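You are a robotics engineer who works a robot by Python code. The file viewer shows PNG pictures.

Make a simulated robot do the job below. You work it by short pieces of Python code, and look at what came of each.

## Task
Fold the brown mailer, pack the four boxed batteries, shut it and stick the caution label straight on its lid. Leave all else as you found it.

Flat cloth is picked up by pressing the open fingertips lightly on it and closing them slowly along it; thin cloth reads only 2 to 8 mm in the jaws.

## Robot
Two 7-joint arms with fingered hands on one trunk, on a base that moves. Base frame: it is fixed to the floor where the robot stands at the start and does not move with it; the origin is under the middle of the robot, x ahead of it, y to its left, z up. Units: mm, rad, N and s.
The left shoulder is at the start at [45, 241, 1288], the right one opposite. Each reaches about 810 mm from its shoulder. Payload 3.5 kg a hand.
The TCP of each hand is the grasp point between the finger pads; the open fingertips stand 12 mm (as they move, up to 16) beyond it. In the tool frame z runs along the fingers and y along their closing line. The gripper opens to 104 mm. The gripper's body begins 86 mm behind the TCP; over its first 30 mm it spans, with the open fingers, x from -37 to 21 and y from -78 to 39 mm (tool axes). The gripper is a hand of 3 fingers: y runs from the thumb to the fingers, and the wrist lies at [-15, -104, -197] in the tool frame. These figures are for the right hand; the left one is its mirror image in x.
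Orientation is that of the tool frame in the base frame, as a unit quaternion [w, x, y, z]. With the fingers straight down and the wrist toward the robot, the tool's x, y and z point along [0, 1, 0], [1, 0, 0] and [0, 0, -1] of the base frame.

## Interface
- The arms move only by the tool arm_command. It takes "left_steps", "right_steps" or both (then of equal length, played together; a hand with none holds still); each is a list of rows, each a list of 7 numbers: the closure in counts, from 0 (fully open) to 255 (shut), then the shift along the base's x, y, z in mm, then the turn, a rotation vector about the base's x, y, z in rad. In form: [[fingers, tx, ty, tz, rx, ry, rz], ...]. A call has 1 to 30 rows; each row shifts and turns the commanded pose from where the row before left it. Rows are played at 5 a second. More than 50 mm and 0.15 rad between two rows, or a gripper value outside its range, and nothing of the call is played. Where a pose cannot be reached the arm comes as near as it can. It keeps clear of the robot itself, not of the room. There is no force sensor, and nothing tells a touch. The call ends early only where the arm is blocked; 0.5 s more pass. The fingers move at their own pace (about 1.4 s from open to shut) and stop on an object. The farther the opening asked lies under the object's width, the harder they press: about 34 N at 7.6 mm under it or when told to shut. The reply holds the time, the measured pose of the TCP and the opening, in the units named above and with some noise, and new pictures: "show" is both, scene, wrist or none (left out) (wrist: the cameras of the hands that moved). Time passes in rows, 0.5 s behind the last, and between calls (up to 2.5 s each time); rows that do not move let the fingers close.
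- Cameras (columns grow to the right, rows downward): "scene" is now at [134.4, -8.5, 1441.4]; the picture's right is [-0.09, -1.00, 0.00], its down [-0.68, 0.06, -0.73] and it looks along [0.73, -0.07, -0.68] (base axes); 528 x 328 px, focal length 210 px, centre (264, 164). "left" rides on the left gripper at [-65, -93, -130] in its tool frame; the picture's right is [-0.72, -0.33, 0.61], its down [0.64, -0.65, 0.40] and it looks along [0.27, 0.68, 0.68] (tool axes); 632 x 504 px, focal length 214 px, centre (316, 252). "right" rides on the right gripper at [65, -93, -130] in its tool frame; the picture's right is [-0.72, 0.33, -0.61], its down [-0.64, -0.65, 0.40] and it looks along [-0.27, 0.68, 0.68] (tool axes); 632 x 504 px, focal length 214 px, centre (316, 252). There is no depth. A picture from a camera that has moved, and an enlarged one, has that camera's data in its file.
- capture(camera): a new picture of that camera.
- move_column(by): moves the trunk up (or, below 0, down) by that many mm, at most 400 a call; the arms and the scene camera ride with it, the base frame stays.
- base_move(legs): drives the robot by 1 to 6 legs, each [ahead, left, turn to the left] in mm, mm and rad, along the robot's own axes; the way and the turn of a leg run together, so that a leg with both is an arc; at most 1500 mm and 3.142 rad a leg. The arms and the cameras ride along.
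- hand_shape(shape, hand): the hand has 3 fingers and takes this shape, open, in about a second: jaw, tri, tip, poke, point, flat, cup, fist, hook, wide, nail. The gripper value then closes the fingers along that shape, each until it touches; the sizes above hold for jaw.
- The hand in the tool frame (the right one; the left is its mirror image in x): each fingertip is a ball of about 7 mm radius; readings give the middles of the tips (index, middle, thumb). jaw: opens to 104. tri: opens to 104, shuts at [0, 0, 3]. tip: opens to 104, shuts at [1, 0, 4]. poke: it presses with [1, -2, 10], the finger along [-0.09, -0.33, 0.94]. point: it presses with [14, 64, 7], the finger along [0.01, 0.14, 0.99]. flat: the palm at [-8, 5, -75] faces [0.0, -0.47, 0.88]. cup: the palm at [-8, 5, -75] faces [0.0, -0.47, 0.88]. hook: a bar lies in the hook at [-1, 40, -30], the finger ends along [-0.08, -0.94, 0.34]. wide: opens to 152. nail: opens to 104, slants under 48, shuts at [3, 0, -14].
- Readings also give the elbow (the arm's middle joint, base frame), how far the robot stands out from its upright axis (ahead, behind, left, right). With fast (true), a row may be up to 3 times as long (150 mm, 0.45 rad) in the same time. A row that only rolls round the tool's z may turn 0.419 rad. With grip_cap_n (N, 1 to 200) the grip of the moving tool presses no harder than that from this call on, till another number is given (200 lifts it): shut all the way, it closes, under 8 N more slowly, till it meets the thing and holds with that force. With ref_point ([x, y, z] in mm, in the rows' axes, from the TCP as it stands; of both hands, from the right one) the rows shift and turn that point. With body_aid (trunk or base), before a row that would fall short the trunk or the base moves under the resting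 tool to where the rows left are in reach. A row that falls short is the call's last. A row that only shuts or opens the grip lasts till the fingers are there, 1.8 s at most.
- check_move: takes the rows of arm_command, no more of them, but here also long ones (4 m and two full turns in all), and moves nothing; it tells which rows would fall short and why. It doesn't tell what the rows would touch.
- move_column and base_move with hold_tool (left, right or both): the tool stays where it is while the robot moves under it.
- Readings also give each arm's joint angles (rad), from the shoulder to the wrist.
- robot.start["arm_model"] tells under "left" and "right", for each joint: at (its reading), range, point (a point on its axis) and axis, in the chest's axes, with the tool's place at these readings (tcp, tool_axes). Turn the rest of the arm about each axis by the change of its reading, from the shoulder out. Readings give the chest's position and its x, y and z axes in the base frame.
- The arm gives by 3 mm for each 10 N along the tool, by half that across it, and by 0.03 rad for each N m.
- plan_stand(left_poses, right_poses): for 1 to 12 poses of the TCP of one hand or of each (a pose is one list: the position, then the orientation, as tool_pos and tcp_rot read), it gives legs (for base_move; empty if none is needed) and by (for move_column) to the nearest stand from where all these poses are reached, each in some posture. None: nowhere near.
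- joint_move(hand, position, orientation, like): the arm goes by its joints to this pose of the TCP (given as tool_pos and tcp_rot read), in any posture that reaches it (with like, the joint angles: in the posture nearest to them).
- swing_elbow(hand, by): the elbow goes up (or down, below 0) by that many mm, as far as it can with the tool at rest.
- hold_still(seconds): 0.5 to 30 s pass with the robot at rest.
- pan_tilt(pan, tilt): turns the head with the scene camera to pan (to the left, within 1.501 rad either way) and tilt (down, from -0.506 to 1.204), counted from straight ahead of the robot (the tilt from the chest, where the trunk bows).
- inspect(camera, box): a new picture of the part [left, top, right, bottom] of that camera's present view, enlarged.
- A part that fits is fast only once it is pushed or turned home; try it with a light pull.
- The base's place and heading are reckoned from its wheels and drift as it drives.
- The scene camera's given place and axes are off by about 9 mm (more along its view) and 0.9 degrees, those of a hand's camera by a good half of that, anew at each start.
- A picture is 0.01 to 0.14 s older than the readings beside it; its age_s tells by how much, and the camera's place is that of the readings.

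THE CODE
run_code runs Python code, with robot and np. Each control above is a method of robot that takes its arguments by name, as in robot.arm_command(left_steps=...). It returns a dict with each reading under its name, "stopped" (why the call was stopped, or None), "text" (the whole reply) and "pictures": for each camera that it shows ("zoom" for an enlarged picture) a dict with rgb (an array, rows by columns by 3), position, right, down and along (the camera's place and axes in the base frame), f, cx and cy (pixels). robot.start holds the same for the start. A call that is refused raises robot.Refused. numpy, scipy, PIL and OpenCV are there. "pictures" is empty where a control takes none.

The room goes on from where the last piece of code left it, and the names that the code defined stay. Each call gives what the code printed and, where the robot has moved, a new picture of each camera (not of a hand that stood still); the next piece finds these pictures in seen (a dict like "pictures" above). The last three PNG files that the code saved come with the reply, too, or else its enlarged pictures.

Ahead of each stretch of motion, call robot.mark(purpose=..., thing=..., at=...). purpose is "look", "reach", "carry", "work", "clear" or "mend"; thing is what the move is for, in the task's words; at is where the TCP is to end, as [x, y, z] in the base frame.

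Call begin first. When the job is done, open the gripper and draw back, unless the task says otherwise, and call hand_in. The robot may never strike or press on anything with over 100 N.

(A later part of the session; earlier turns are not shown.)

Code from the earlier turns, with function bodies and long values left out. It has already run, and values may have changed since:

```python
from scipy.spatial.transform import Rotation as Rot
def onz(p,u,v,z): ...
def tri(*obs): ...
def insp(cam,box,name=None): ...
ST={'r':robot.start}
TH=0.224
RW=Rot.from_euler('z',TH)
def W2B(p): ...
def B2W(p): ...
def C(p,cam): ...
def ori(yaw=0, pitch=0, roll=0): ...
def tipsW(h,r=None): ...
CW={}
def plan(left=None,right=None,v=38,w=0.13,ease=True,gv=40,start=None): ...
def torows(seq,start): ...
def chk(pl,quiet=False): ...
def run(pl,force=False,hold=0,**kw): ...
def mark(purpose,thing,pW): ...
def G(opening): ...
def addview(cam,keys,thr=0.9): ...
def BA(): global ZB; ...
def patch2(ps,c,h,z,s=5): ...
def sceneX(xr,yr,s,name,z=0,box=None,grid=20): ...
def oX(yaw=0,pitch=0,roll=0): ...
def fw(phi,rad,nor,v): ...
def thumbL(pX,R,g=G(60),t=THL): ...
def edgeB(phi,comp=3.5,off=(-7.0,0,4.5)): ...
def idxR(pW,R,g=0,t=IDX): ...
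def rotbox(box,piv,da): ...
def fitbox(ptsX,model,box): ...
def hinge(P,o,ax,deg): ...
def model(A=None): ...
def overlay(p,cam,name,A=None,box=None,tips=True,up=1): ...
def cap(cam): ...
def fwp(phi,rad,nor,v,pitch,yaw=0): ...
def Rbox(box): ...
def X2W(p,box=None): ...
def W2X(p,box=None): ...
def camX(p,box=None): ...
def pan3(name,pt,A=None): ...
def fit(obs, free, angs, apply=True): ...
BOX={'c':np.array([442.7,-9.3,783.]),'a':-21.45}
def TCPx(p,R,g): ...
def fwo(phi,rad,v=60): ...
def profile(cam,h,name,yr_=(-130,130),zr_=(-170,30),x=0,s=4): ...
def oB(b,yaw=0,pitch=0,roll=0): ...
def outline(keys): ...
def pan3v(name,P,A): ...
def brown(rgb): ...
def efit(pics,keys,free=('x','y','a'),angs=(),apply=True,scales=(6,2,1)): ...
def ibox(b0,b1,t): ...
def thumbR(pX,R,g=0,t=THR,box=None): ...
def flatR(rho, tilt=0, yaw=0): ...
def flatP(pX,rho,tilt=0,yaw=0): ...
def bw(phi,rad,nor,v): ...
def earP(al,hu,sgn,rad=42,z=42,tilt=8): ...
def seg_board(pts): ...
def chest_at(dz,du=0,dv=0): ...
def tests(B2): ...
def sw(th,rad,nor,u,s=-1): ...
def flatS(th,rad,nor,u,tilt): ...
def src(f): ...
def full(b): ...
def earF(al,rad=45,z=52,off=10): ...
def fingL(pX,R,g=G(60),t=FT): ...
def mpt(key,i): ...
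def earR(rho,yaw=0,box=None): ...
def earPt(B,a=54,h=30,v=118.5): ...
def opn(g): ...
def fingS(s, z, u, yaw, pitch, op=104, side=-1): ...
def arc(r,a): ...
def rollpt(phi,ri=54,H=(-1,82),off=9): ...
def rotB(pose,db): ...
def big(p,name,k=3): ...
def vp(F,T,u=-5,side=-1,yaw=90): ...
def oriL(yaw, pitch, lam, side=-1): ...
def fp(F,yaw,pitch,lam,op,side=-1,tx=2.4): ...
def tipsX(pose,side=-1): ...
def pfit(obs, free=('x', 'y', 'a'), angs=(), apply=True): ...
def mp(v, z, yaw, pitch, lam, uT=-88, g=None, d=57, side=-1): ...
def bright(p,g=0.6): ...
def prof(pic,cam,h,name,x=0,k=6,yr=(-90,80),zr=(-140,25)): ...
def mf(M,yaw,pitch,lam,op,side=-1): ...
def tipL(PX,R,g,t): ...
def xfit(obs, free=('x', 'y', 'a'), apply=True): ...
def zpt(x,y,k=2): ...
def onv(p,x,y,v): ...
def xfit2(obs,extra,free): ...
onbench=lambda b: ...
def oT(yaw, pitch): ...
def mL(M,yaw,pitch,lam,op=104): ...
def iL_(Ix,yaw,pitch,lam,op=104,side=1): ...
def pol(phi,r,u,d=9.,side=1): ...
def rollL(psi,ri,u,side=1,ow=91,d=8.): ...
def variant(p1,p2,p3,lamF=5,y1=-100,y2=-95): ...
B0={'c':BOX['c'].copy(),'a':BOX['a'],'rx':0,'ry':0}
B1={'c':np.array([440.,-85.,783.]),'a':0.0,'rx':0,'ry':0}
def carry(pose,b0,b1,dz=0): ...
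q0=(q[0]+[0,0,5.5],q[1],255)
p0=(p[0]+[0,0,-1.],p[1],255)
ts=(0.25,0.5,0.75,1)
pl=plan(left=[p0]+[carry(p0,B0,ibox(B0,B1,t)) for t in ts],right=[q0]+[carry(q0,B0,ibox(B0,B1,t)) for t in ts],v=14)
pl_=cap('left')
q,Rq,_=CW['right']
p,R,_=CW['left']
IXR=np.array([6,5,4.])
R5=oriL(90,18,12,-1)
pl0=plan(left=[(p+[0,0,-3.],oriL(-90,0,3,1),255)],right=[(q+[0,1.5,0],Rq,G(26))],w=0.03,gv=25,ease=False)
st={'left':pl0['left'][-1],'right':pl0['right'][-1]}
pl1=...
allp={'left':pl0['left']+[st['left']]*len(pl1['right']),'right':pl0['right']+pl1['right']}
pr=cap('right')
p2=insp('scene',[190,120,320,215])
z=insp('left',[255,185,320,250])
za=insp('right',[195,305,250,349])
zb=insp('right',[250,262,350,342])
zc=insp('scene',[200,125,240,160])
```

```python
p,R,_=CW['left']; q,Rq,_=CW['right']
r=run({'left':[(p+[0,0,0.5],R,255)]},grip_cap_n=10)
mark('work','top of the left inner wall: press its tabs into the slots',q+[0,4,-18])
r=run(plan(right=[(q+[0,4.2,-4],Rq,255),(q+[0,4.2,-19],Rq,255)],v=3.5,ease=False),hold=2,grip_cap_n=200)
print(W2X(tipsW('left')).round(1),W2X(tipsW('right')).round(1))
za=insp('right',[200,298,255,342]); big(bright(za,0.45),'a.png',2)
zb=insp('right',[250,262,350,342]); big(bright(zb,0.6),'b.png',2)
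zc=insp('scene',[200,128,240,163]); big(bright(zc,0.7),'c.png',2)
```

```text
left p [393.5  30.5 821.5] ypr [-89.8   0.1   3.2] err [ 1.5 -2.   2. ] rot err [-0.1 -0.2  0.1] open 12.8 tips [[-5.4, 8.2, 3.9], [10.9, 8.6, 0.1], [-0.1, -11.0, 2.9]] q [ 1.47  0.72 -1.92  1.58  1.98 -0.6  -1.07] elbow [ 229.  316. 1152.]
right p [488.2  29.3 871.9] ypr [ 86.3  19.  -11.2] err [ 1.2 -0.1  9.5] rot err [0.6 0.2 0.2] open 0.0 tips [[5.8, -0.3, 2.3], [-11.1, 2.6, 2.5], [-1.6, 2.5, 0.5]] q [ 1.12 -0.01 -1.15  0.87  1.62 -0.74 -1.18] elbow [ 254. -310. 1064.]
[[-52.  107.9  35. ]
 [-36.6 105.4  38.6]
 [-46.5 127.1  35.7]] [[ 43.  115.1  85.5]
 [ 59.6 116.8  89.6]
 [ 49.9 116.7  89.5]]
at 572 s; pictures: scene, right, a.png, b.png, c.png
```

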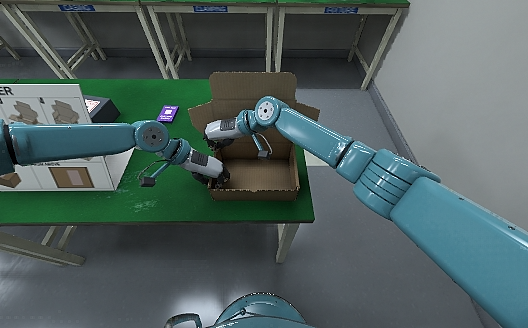

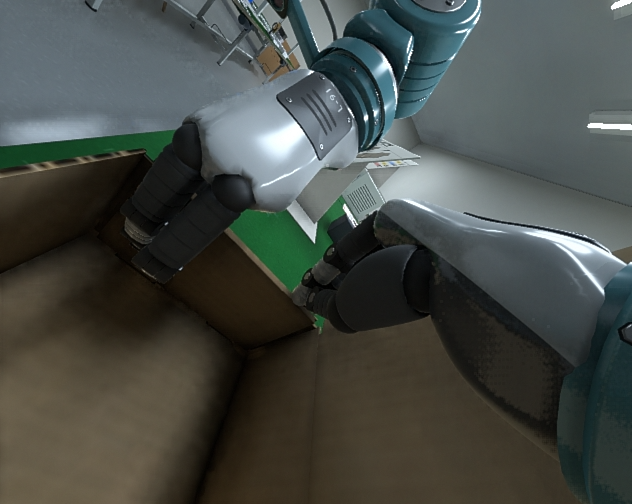

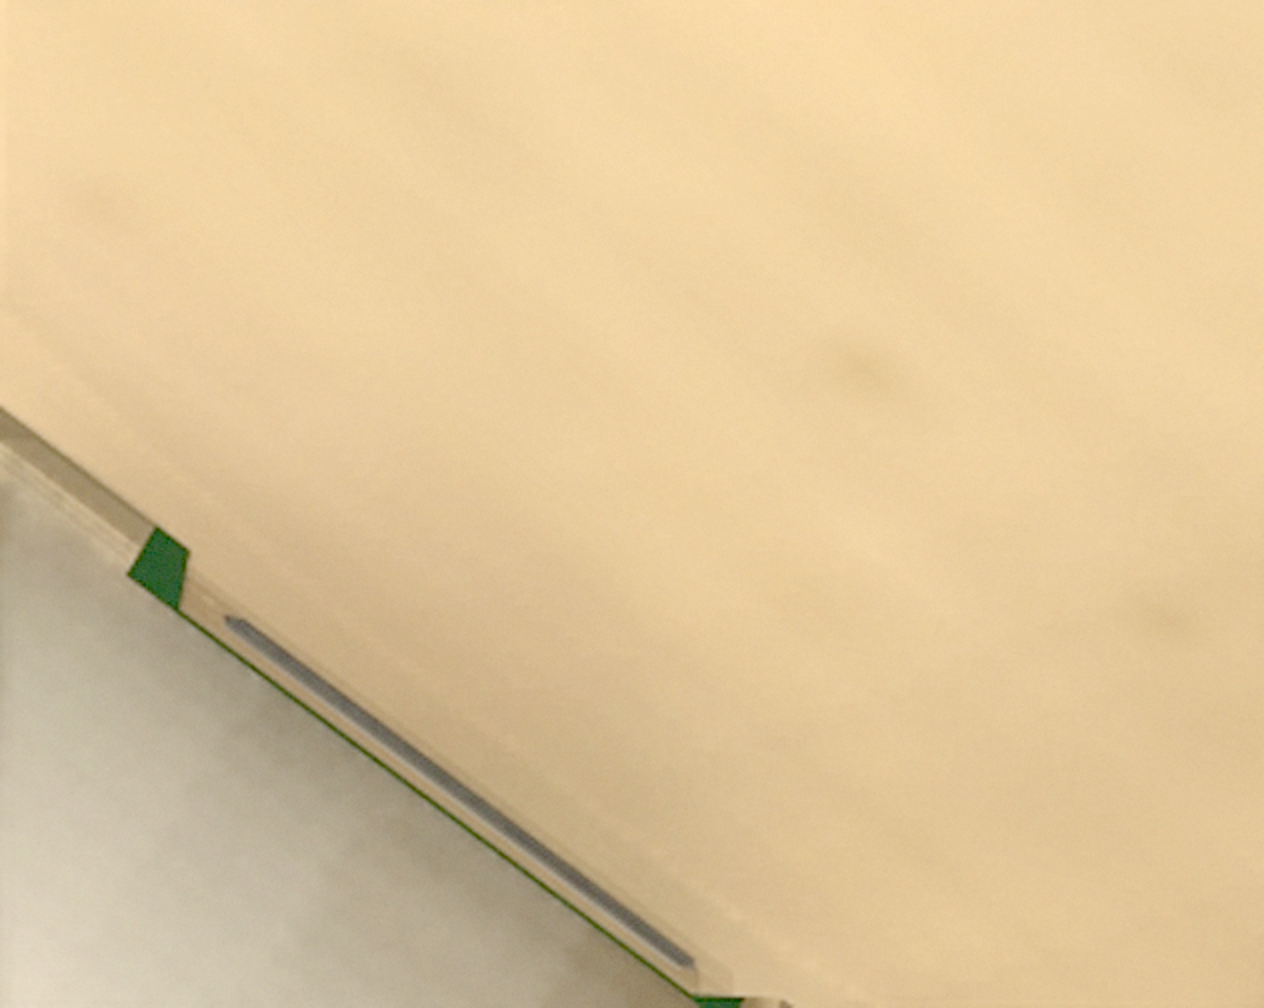

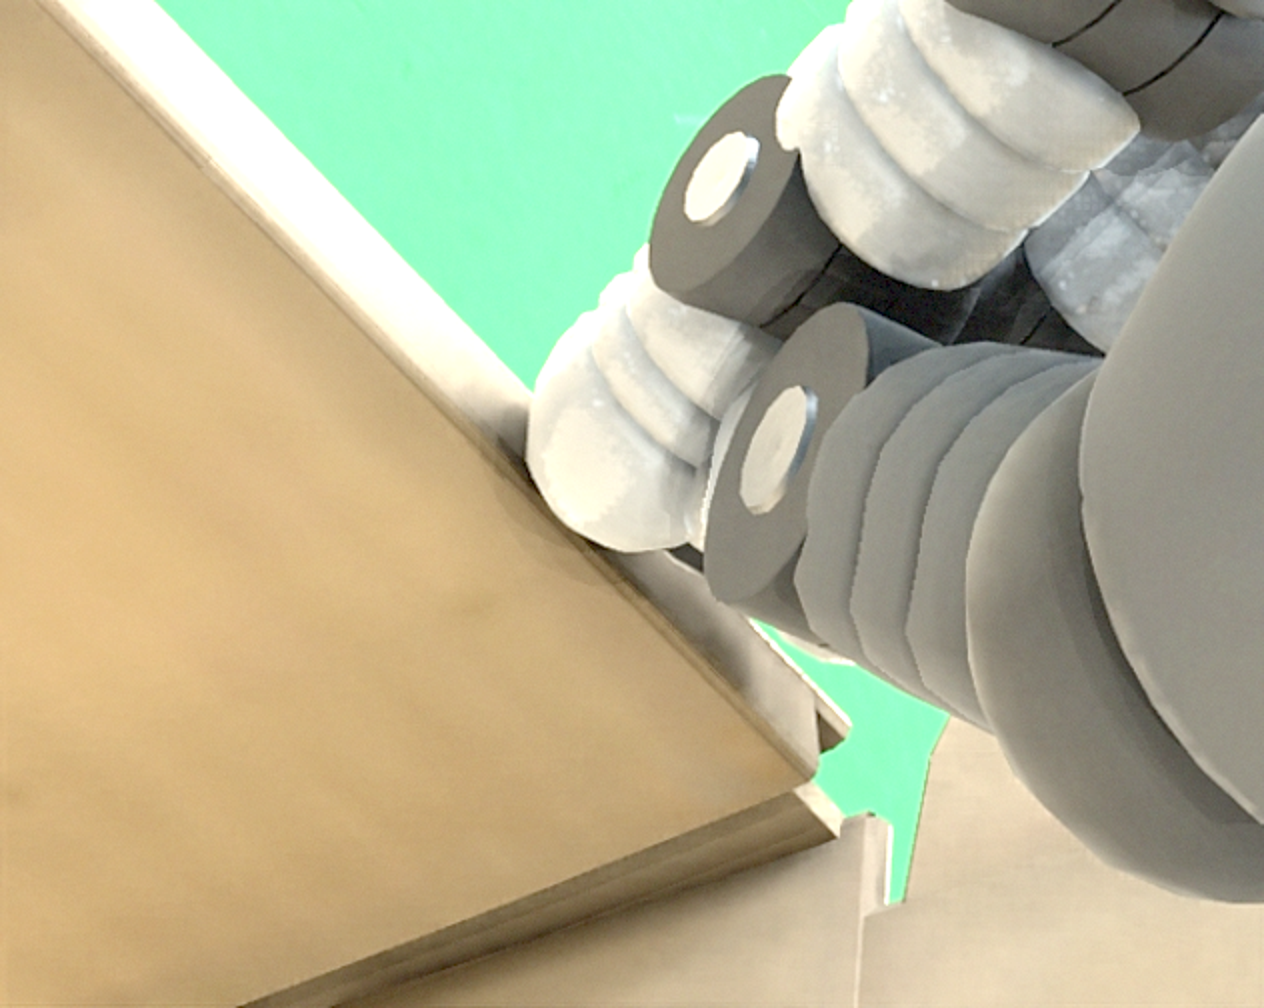

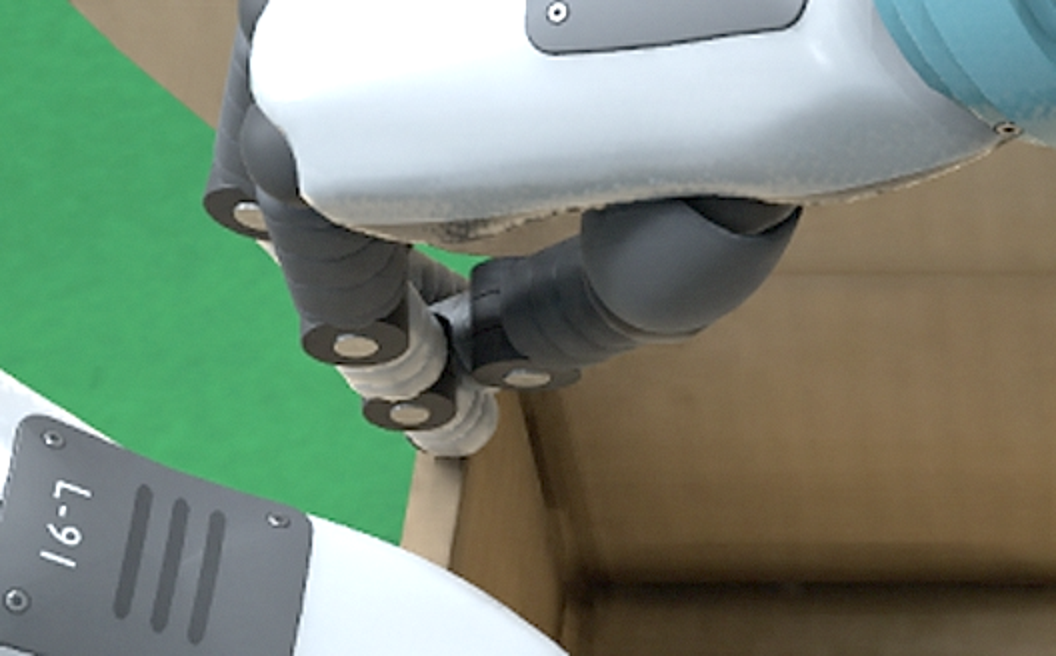

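```python
p,R,_=CW['left']; q,Rq,_=CW['right']
r=run(plan(right=[(q+[0,-0.5,-5.5],Rq,255)],v=2.5,ease=False),hold=4)
za=insp('right',[200,312,255,356]); big(bright(za,0.45),'a.png',2)
mark('work','left inner wall of the mailer: check that its tabs hold',p)
r=run({'left':[(p+[0,0,2.],R,G(28))]},hold=1)
za=insp('right',[200,312,255,356]); big(bright(za,0.45),'b.png',2)
zb=insp('right',[250,262,350,342]); big(bright(zb,0.6),'c.png',2)
print(W2X(tipsW('left')).round(1),W2X(tipsW('right')).round(1))
```

```text
right p [487.   30.7 872.1] ypr [ 86.2  19.7 -11.3] err [-0.1  1.8 15.2] rot err [1.3 0.1 0.2] open 0.0 tips [[5.7, -3.6, 0.9], [-9.8, 3.8, 3.1], [-2.0, 3.8, -1.5]] q [ 1.12 -0.02 -1.14  0.86  1.63 -0.74 -1.21] elbow [ 253. -308. 1064.]
left p [393.6  32.4 821.7] ypr [-90.    0.    3.2] err [ 1.6 -0.1  0.2] rot err [-0.  -0.2  0. ] open 28.6 tips [[-6.3, 21.1, 4.6], [10.9, 20.9, 4.5], [-0.2, -22.1, 3.2]] q [ 1.47  0.72 -1.91  1.57  1.99 -0.61 -1.08] elbow [ 229.  316. 1153.]
[[-52.4  96.3  33.8]
 [-35.2  96.5  34.8]
 [-46.4 139.5  35.5]] [[ 41.5 113.5  85.8]
 [ 60.  119.2  88.5]
 [ 48.6 121.7  92.9]]
at 576 s; pictures: scene, left, a.png, b.png, c.png
```

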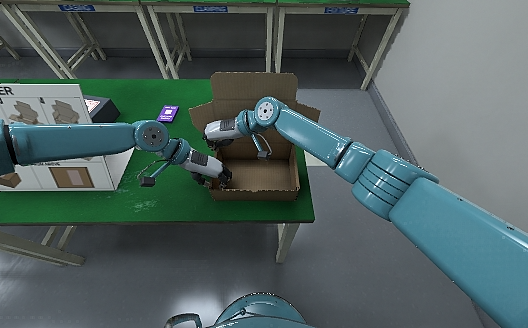

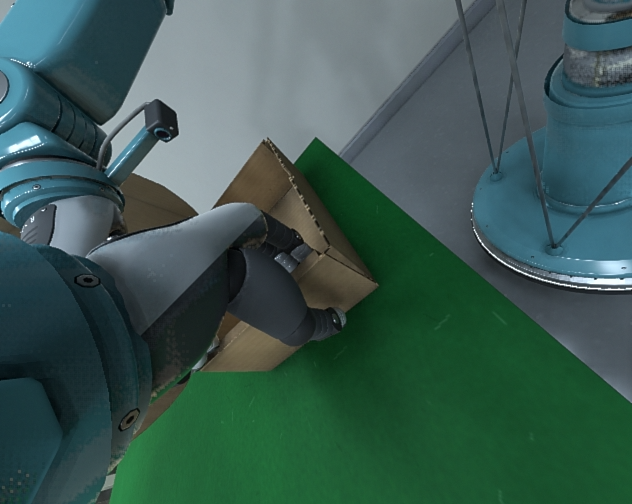

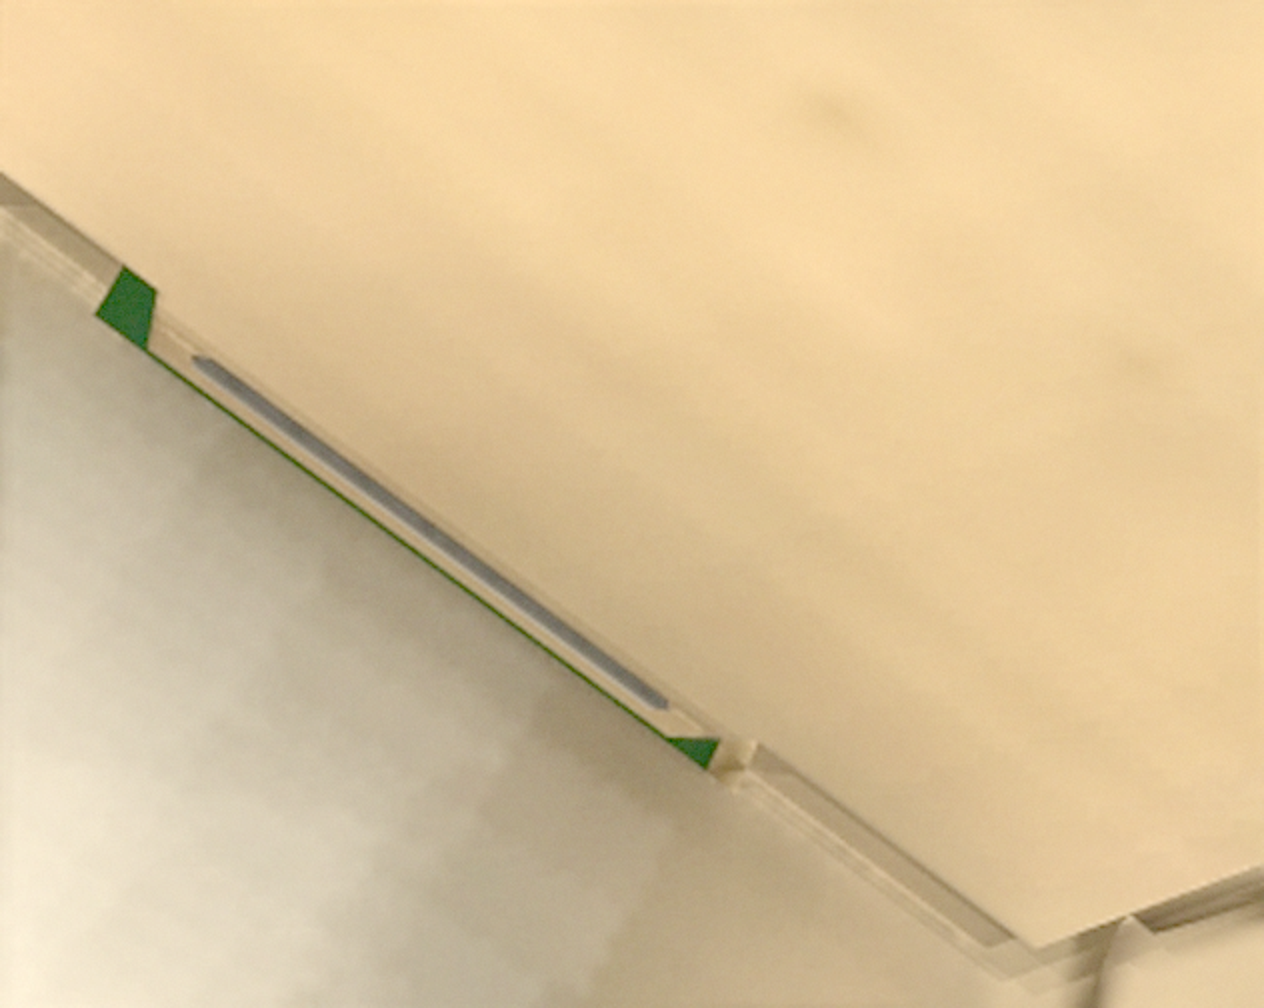

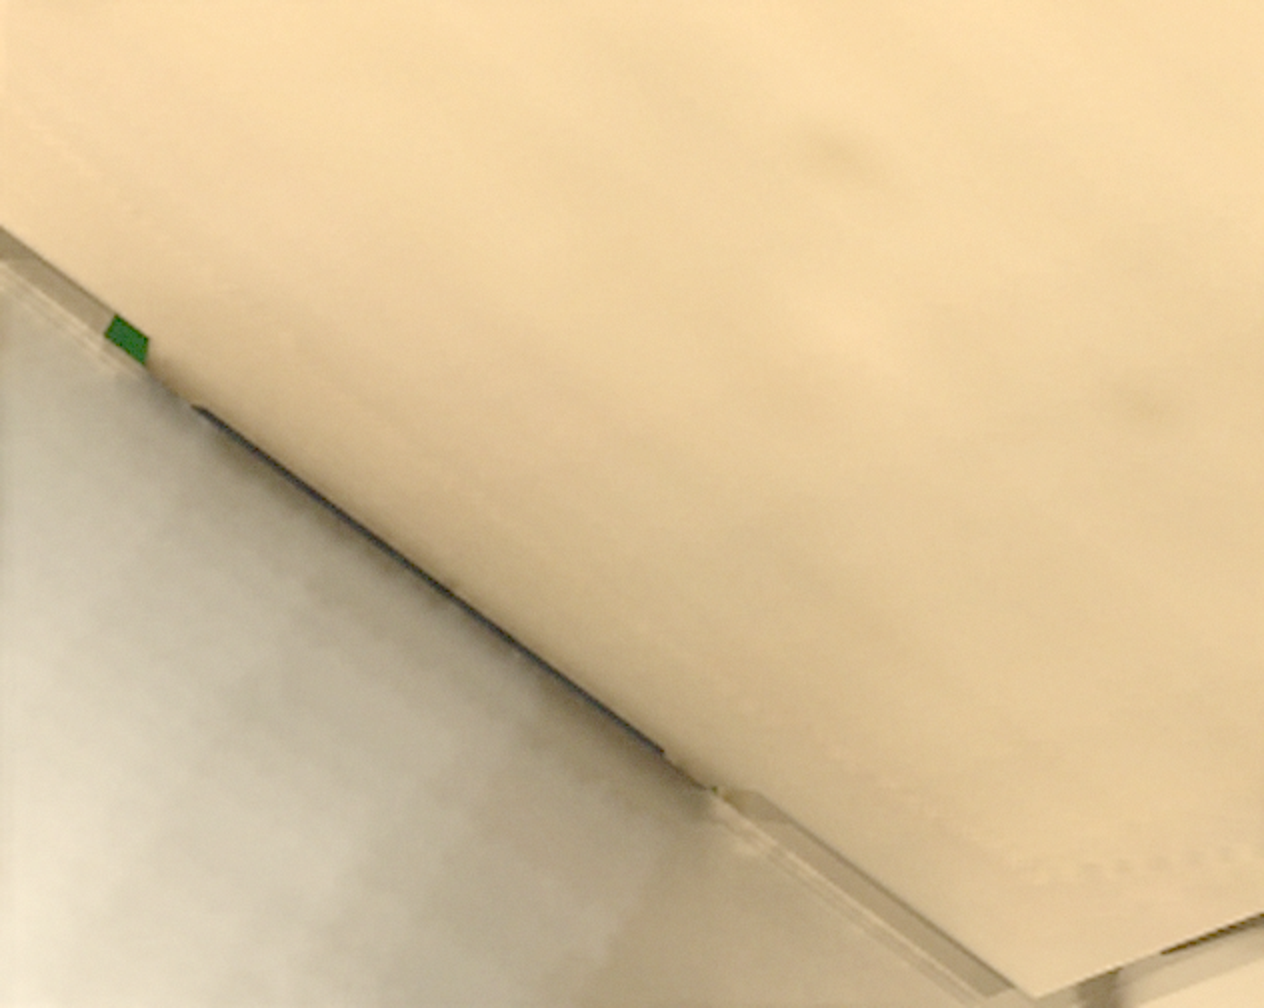

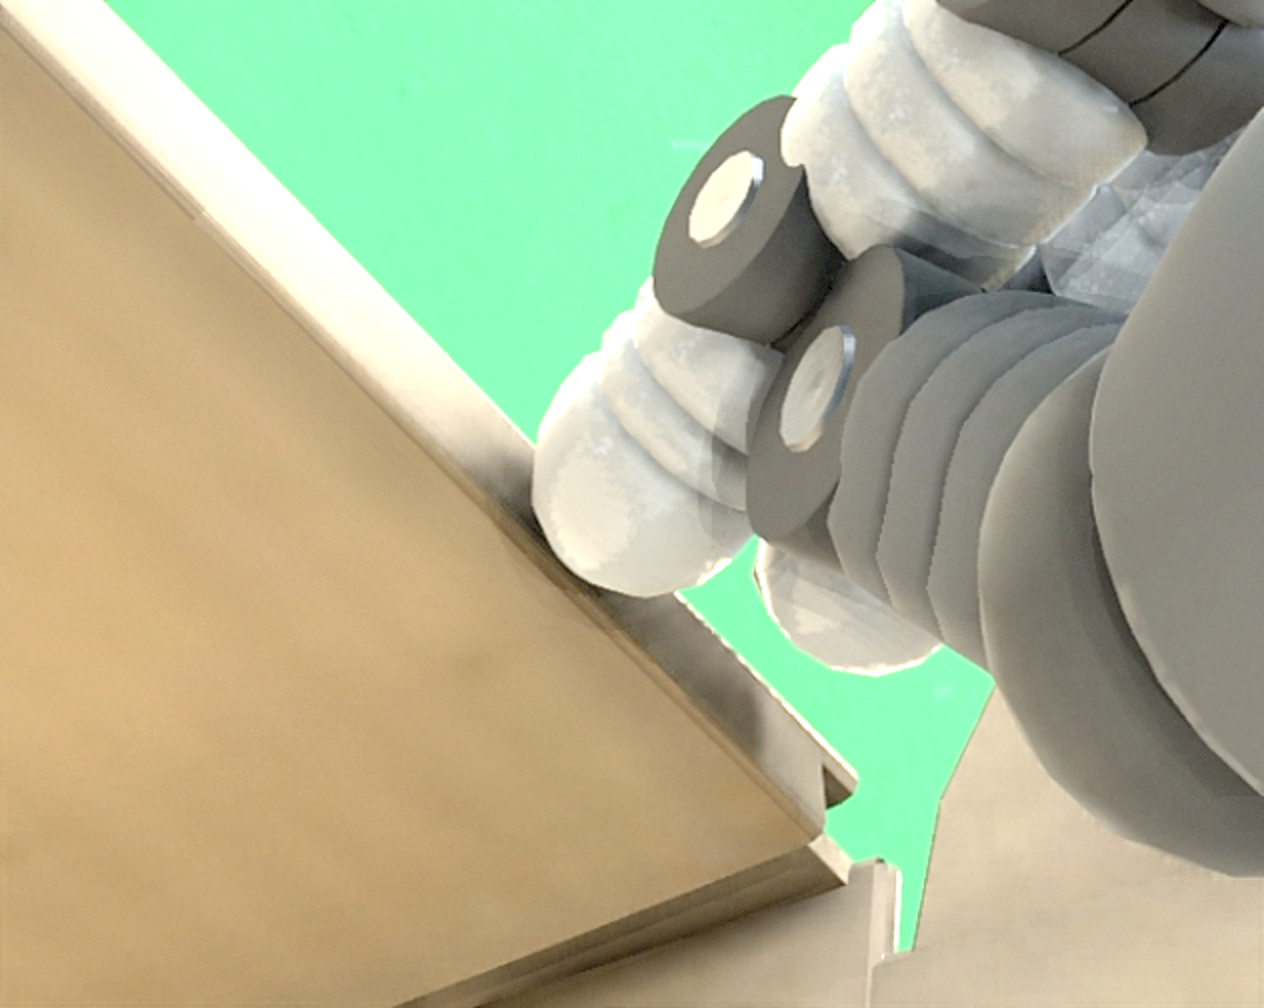

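```python
q,Rq,_=CW['right']
mark('clear','left wall of the mailer',q+[0,-4,32])
r=run(plan(right=[(q+[0,0,18],Rq,255),(q+[0,-4,32],Rq,255)],v=6,ease=False),hold=1)
za=insp('right',[190,305,255,357]); big(bright(za,0.45),'a.png',2)
pr=cap('right'); big(bright(pr,0.7),'b.png',2)
ps=cap('scene'); big(ps,'c.png',2)
```

```text
right p [485.4  22.9 887.6] ypr [ 86.3  18.5 -11.3] err [-1.6 -1.9 -1.3] rot err [0.1 0.1 0.1] open 0.0 tips [[5.7, -3.6, 0.9], [-13.1, 1.0, 3.2], [-2.1, 6.5, -1.6]] q [ 1.16  0.04 -1.2   0.98  1.62 -0.74 -1.08] elbow [ 260. -330. 1068.]
at 579 s; pictures: scene, right, a.png, b.png, c.png
```

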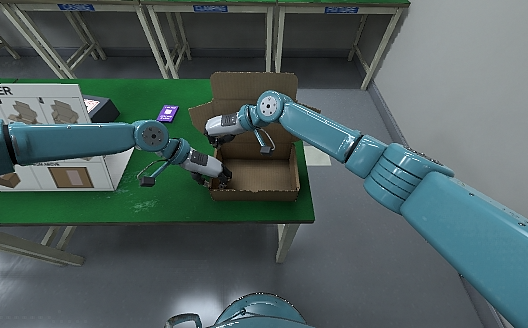

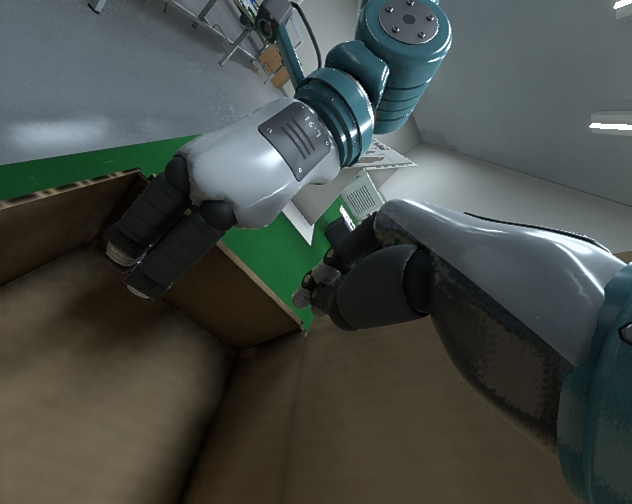

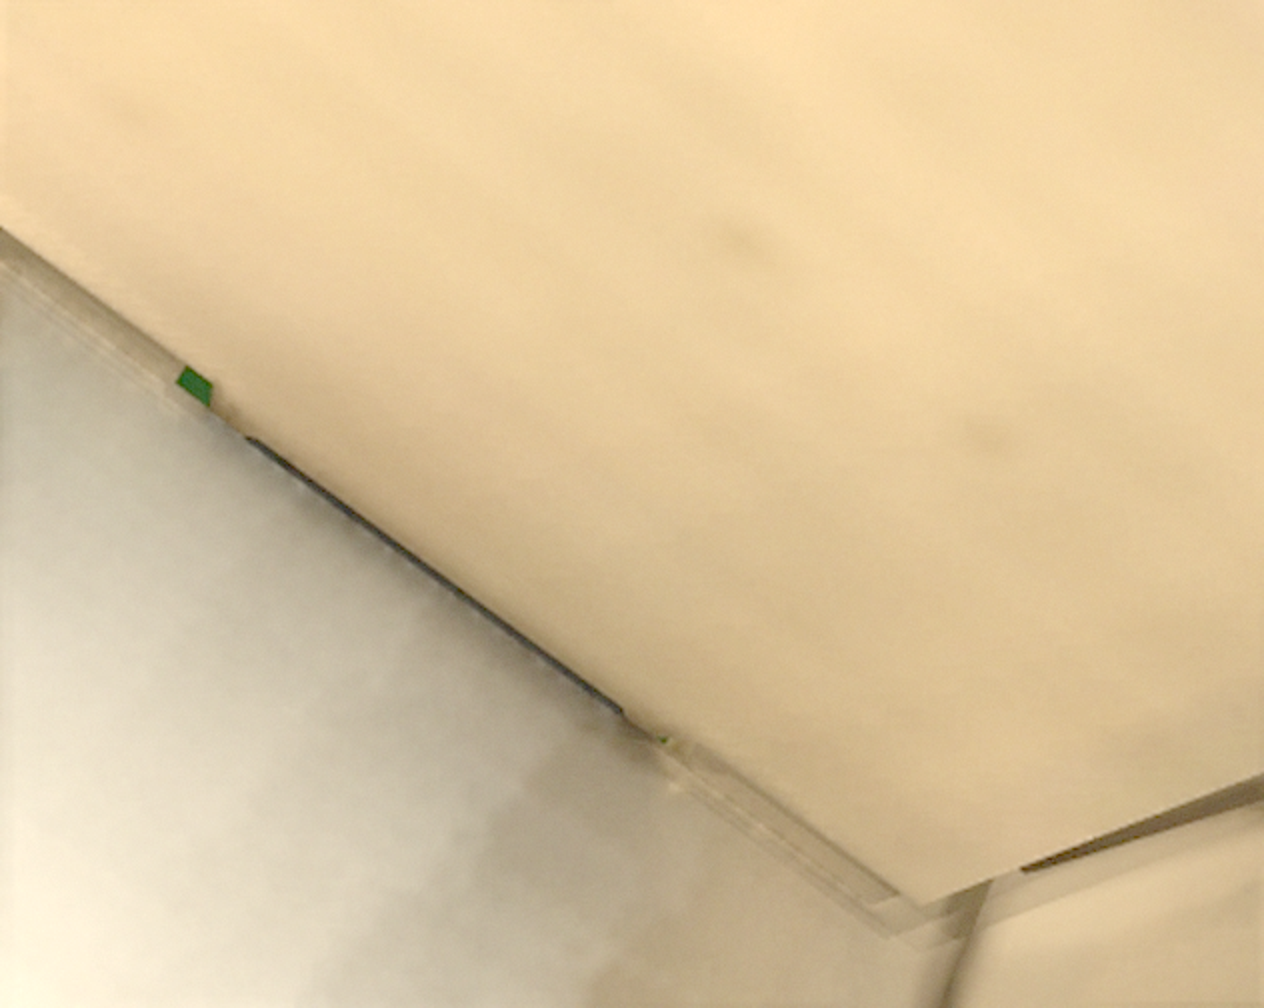

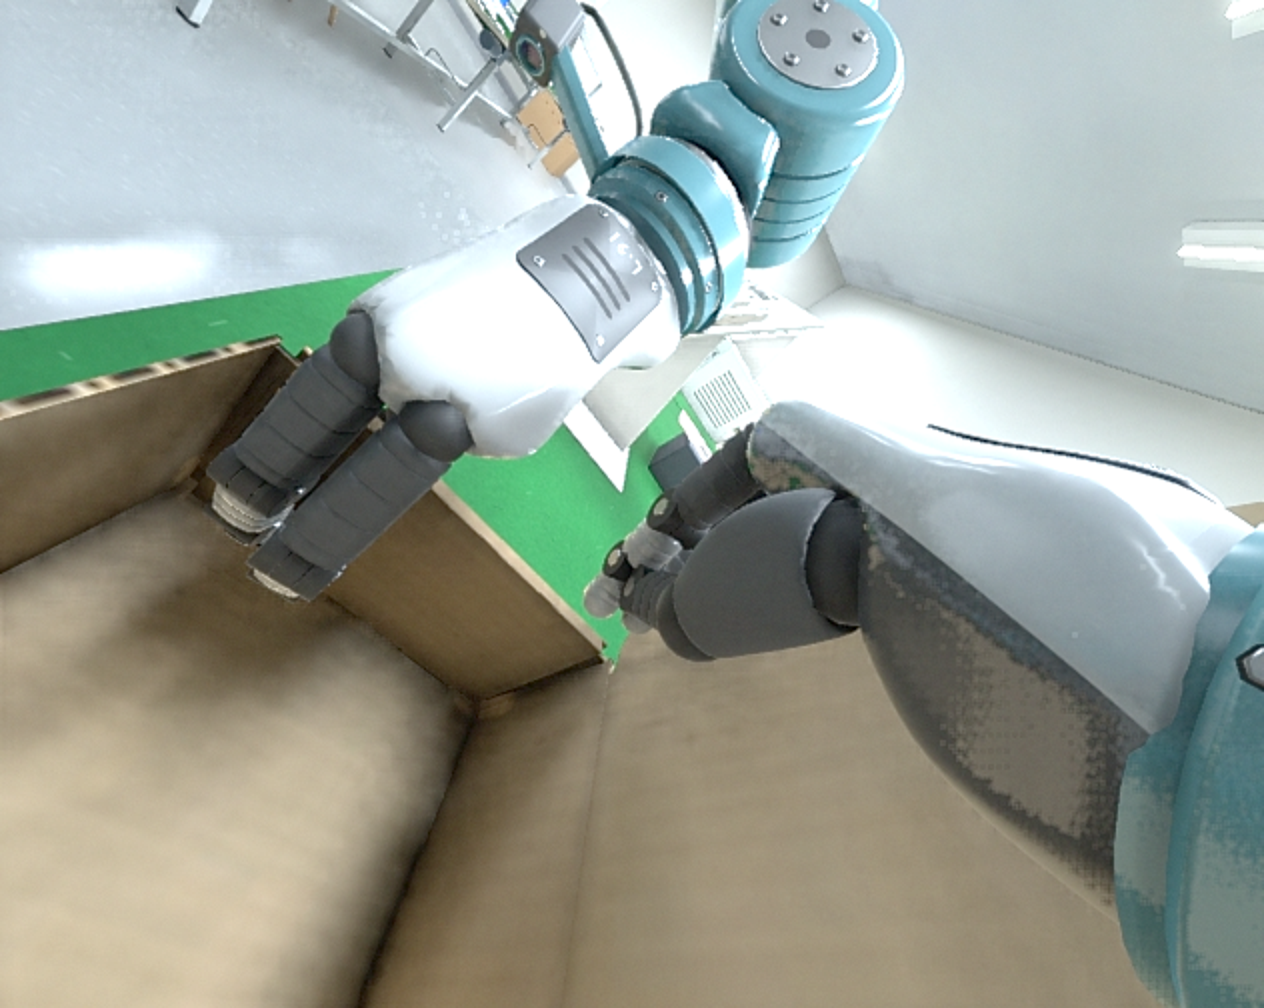

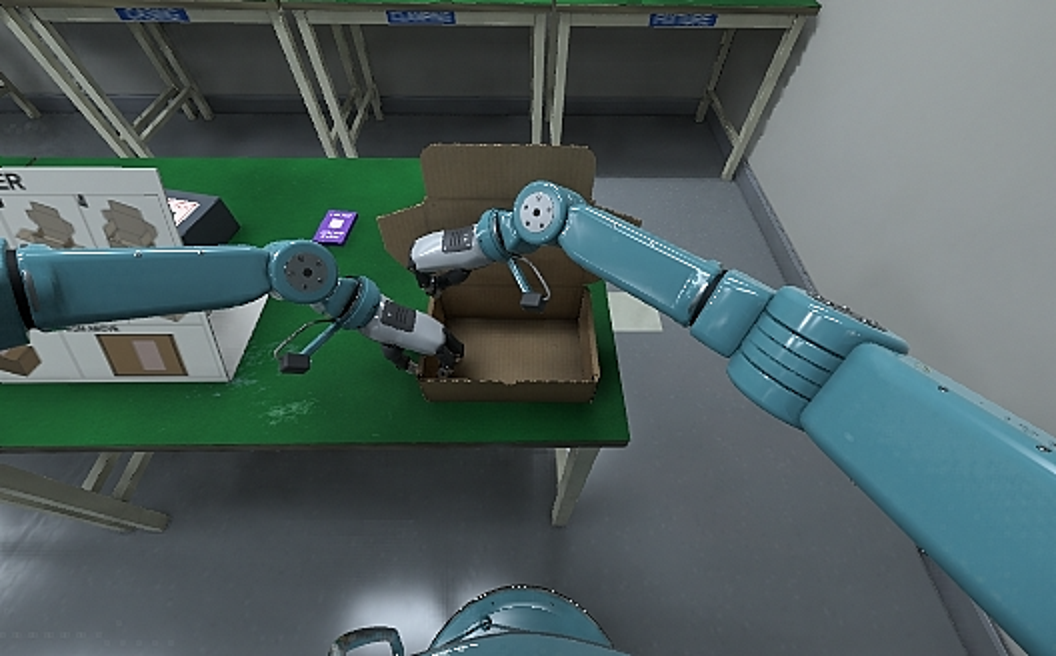

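```python
zp=insp('scene',[148,97,190,130]); big(zp,'a.png',2)
zl=insp('scene',[72,85,128,130]); big(zl,'b.png',2)
zr=insp('right',[315,165,385,255]); big(zr,'c.png',2)
```

```text
at 579 s; pictures: a.png, b.png, c.png
```

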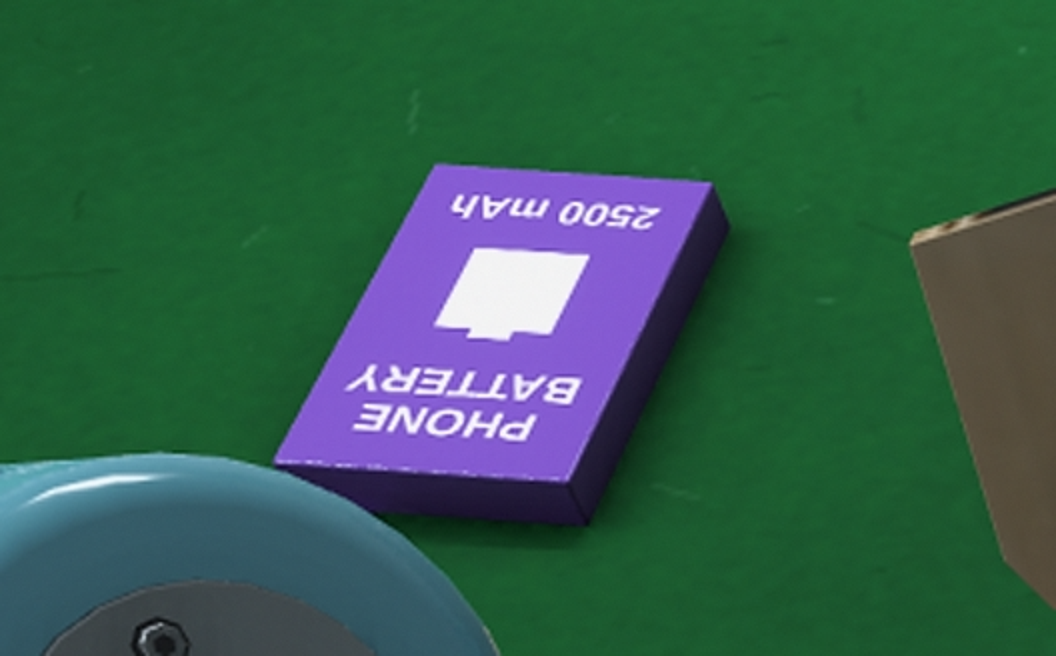

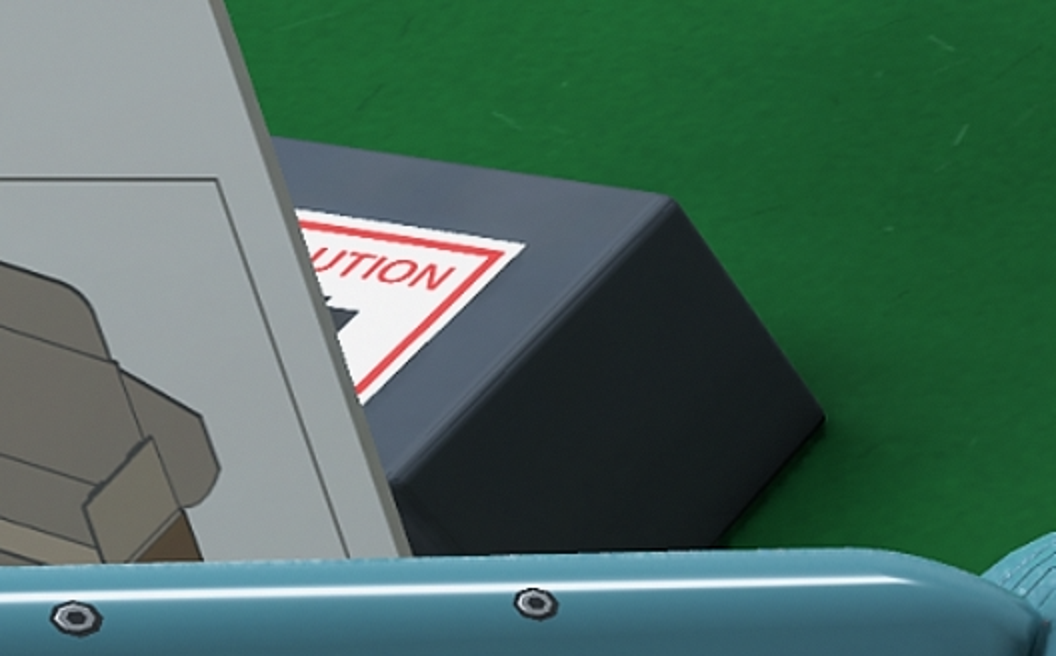

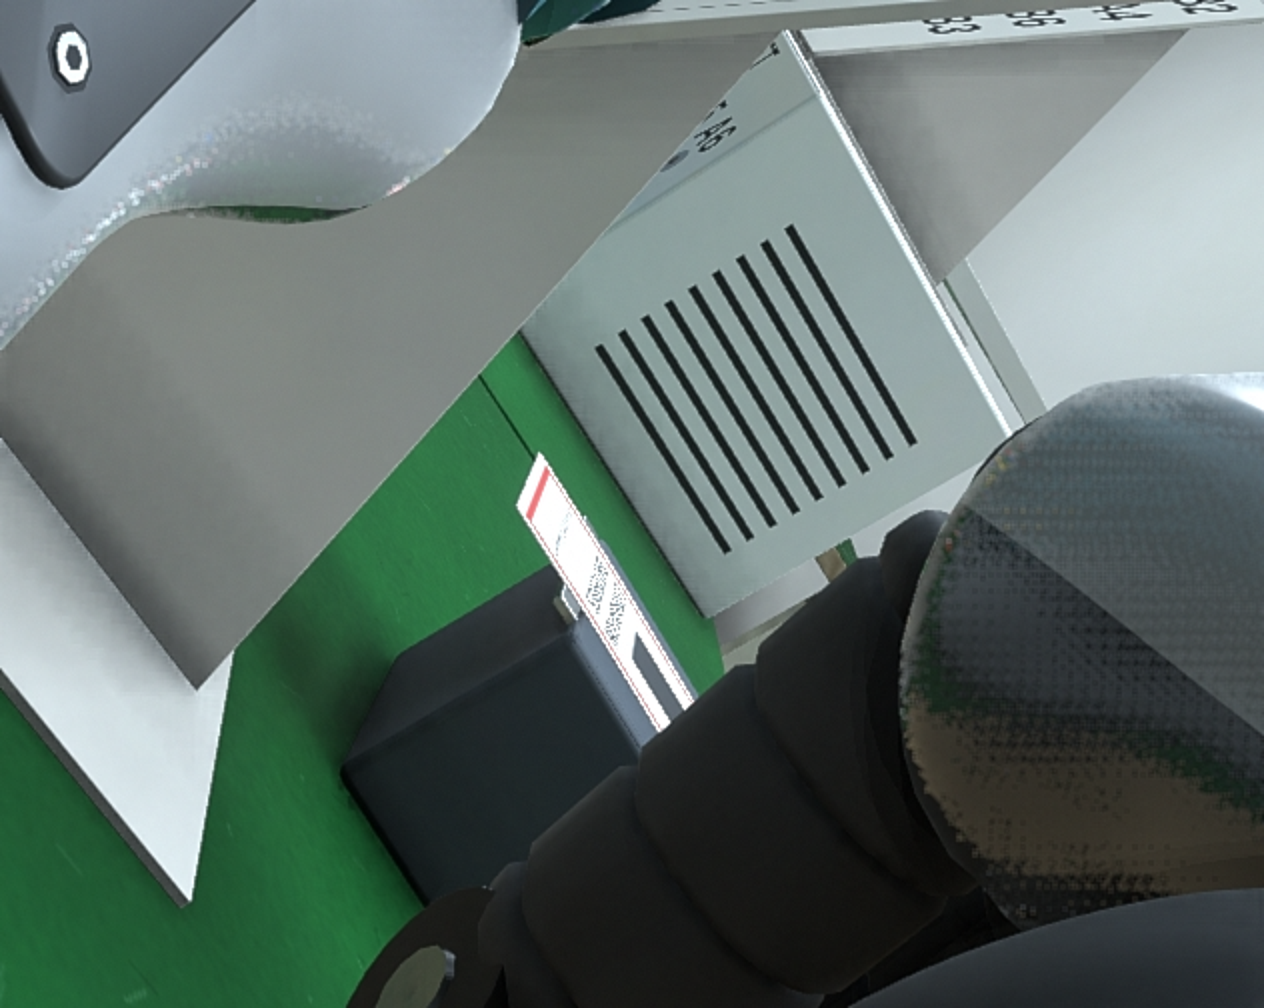

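```python
cp=C(zp,'scene'); cl_=C(zl,'scene'); cr=C(zr,'right')
b=onz(cp,*zpt(586,524),781); print('bottom',b.round(1), [onz(cp,*zpt(570,481),z).round(1) for z in (793,795,797)])
PU=np.array([onz(cp,*zpt(x,y),795) for x,y in ((436,163),(711,183),(570,481),(274,463))]); print(PU.round(1),PU.mean(0).round(1))
for i in range(4):
    d=PU[(i+1)%4]-PU[i]; print(np.linalg.norm(d).round(1),np.degrees(np.arctan2(d[1],d[0])).round(1))
print('stand far right bottom',onz(cl_,*zpt(826,420),781).round(0),[onz(cl_,*zpt(668,197),z).round(0) for z in (840,850,860)])
print('stand near right top',tri((cl_,*zpt(397,483)),(cr,*zpt(570,632))), 'bottom',onz(cr,*zpt(342,770),781).round(0),onz(cr,*zpt(397,660),781).round(0))
for z in (850,855,860): print(z,'label',onz(cl_,*zpt(527,244),z).round(0),onz(cr,*zpt(517,505),z).round(0),onz(cr,*zpt(540,453),z).round(0))
ps=cap('scene'); cs=C(ps,'scene'); print('wall',onz(cs,*zpt(715,125),0).round(0),onz(cs,*zpt(905,470),0).round(0),'strip',onz(cs,*zpt(652,293),0).round(0),onz(cs,*zpt(662,331),0).round(0))
def q4(R): 
    x,y,z,w=(RW*R).as_quat(); return [float(w),float(x),float(y),float(z)]
def P7(p,R): return [*map(float,W2B(p))]+q4(R)
for nm,L,Rr in (('long',[P7([735,265,793],ori(0,0,0))],[P7([899,-164.5,793],ori(30.7,0,0))]),('short',None,[P7([899,-164.5,793],ori(120.6,0,-15))]),('onlyR',None,[P7([899,-164.5,793],ori(30.7,0,0))])):
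    kw={'right_poses':Rr}
    if L: kw['left_poses']=L
    print(nm,robot.plan_stand(**kw)['text'])
```

```text
bottom [686.3 243.9 781. ] [array([685.5, 242.6, 793. ]), array([683.4, 241.4, 795. ]), array([681.3, 240.1, 797. ])]
[[775.1 291.5 795. ]
 [769.7 234.6 795. ]
 [683.4 241.4 795. ]
 [687.7 298.7 795. ]] [729.  266.5 795. ]
57.1 -95.4
86.6 175.5
57.5 85.7
87.7 -4.8
stand far right bottom [738. 461. 781.] [array([756., 477., 840.]), array([743., 466., 850.]), array([731., 454., 860.])]
stand near right top (array([631.106, 478.359, 855.406]), [0.4, 0.4]) bottom [636. 487. 781.] [658. 598. 781.]
850 label [725. 493. 850.] [616. 541. 850.] [631. 618. 850.]
855 label [718. 487. 855.] [607. 515. 855.] [622. 589. 855.]
860 label [712. 481. 860.] [597. 488. 860.] [612. 559. 860.]
wall [ 2562. -1256.     0.] [  496. -1337.     0.] strip [1233. -644.    0.] [1038. -650.    0.]
long legs: [[225.0, 150.0, 0.0], [0.0, 0.0, 0.262]]
by: -100.0
short legs: [[300.0, -375.0, 0.0], [0.0, 0.0, 1.047]]
by: -200.0
onlyR legs: [[225.0, 150.0, 0.0], [0.0, 0.0, 0.524]]
by: -100.0
at 579 s; pictures: scene
```

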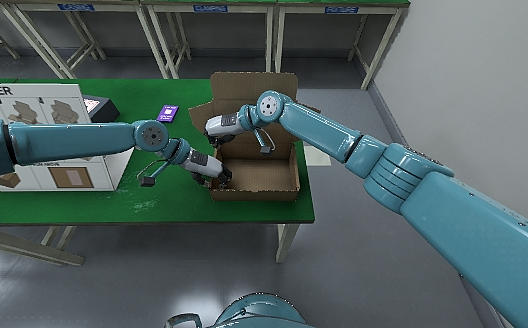

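```python
zf=insp('scene',[220,215,330,328]); big(zf,'a.png',2)
cf=C(zf,'scene')
def baseW(r=None):
    x,y,h=(r or ST['r'])['robot x, y, heading']; p=B2W([x,y,0]); return p[0],p[1],h-TH
def legto(t,s=None):
    x,y,h=s or baseW(); dh=t[2]-h; d=np.array([t[0]-x,t[1]-y]); a=-(h+dh/2)
    k=1 if abs(dh)<1e-6 else (dh/2)/np.sin(dh/2)
    v=k*np.array([np.cos(a)*d[0]-np.sin(a)*d[1],np.sin(a)*d[0]+np.cos(a)*d[1]])
    return [float(v[0]),float(v[1]),float(dh)]
def arcpath(leg,s=None,n=10):
    x,y,h=s or baseW(); out=[(x,y,h)]
    for i in range(n):
        hm=h+leg[2]/n/2; x+=(np.cos(hm)*leg[0]-np.sin(hm)*leg[1])/n; y+=(np.sin(hm)*leg[0]+np.cos(hm)*leg[1])/n; h+=leg[2]/n; out.append((x,y,h))
    return out
def ride(P,s0,s1):
    Rz=Rot.from_euler('z',s1[2]-s0[2]); return Rz.apply(np.asarray(P,float)-[s0[0],s0[1],0])+[s1[0],s1[1],0]
s0=baseW(); SA=(220,-480,np.radians(60)); leg=legto(SA); print(s0,leg)
for s in arcpath(leg)[::2]: print(np.round(s[:2]),round(np.degrees(s[2])),'R',ride([380,-470,900],s0,s).round(),'L',ride([380,170,890],s0,s).round())
pl=plan(left=[(X2W([-46,118,100]),oriL(-88,3,3,1),G(30)),(X2W([-55,175,112]),oX(-55,10),G(60)),(np.array([380,170,890.]),ori(-5,15),0)],
        right=[(X2W([25,40,122]),oriL(80,16,10,-1),G(20)),(X2W([-15,-120,135]),ori(45,15),G(60)),(np.array([400,-350,910.]),ori(5,15),0),(np.array([380,-470,900.]),ori(-25,15),0)],v=42)
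print(len(pl['left']),chk(pl,True))
```

```text
(np.float64(-70.35755642480366), np.float64(-104.89191700951301), -0.0030000000000000027) [67.67536578923094, -492.2467961219421, 1.0501975511965975]
[ -70. -105.] 0 R [ 380. -470.  900.] L [380. 170. 890.]
[ -47. -201.] 12 R [ 470. -465.  900.] L [336. 161. 890.]
[  -4. -291.] 24 R [ 556. -440.  900.] L [295. 144. 890.]
[  57. -369.] 36 R [ 636. -399.  900.] L [259. 118. 890.]
[ 133. -433.] 48 R [ 705. -342.  900.] L [228.  86. 890.]
[ 220. -480.] 60 R [ 761. -271.  900.] L [206.  47. 890.]
18 True
at 579 s; pictures: scene, a.png
```

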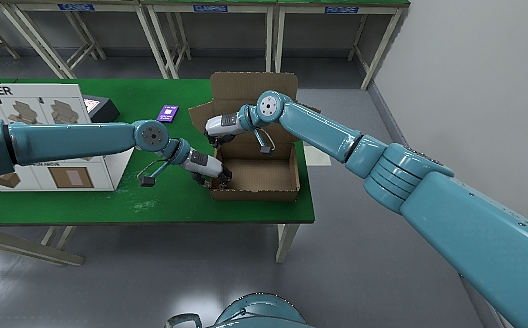

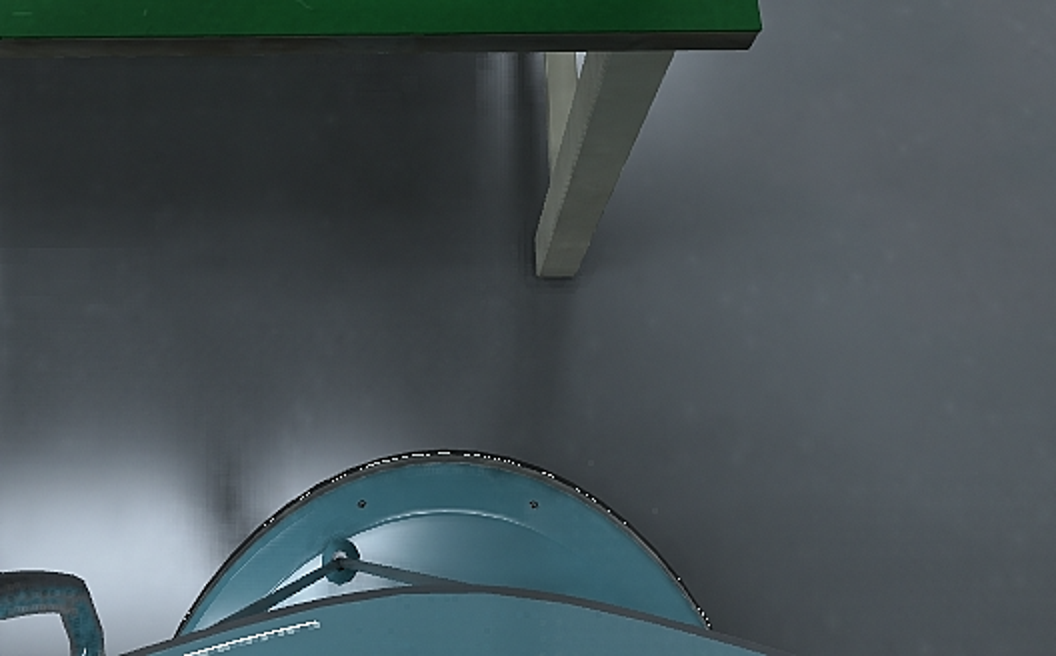

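```python
print(onz(cf,*zpt(538,277),0).round(),onz(cf,*zpt(574,277),0).round())
pl=plan(left=[(X2W([-46,118,100]),oriL(-88,3,3,1),G(30)),(X2W([-55,175,112]),oX(-55,10),G(60)),(np.array([380,170,890.]),ori(-5,15),0)],
        right=[(X2W([25,40,122]),oriL(80,16,10,-1),G(20)),(X2W([-15,-120,135]),ori(45,15),G(60)),(np.array([400,-360,910.]),ori(5,12),0),(np.array([380,-490,895.]),ori(-27,10),0)],v=42)
mark('clear','folded mailer',pl['right'][-1][0])
r=run(pl,grip_cap_n=200)
ps=cap('scene'); overlay(ps,'scene','a.png',up=2)
p2=insp('scene',[195,135,315,210]); big(bright(p2,0.7),'b.png',2)
```

```text
[ 330. -195.    0.] [ 330. -232.    0.]
left p [381.2 169.1 889.4] ypr [-4.9 15.1  0. ] err [ 1.2 -0.9 -0.6] rot err [ 0.  -0.1  0.1] open 96.5 tips [[-5.6, 57.7, 2.3], [11.7, 59.0, 4.2], [-0.2, -60.2, 2.3]] q [ 1.08  1.27 -1.56  2.28  0.09 -0.94  1.46] elbow [  89.  420. 1148.]
right p [ 379.2 -492.2  895.5] ypr [-26.7  10.1   0.3] err [-0.8 -2.2  0.5] rot err [ 0.2 -0.2  0.3] open 99.0 tips [[5.8, 59.7, 2.5], [-10.8, 59.1, 4.0], [-0.1, -59.5, 2.0]] q [ 0.44  1.3  -0.74  2.22  0.28 -1.26  1.49] elbow [  47. -630. 1125.]
at 586 s; pictures: scene, right, left, a.png, b.png
```

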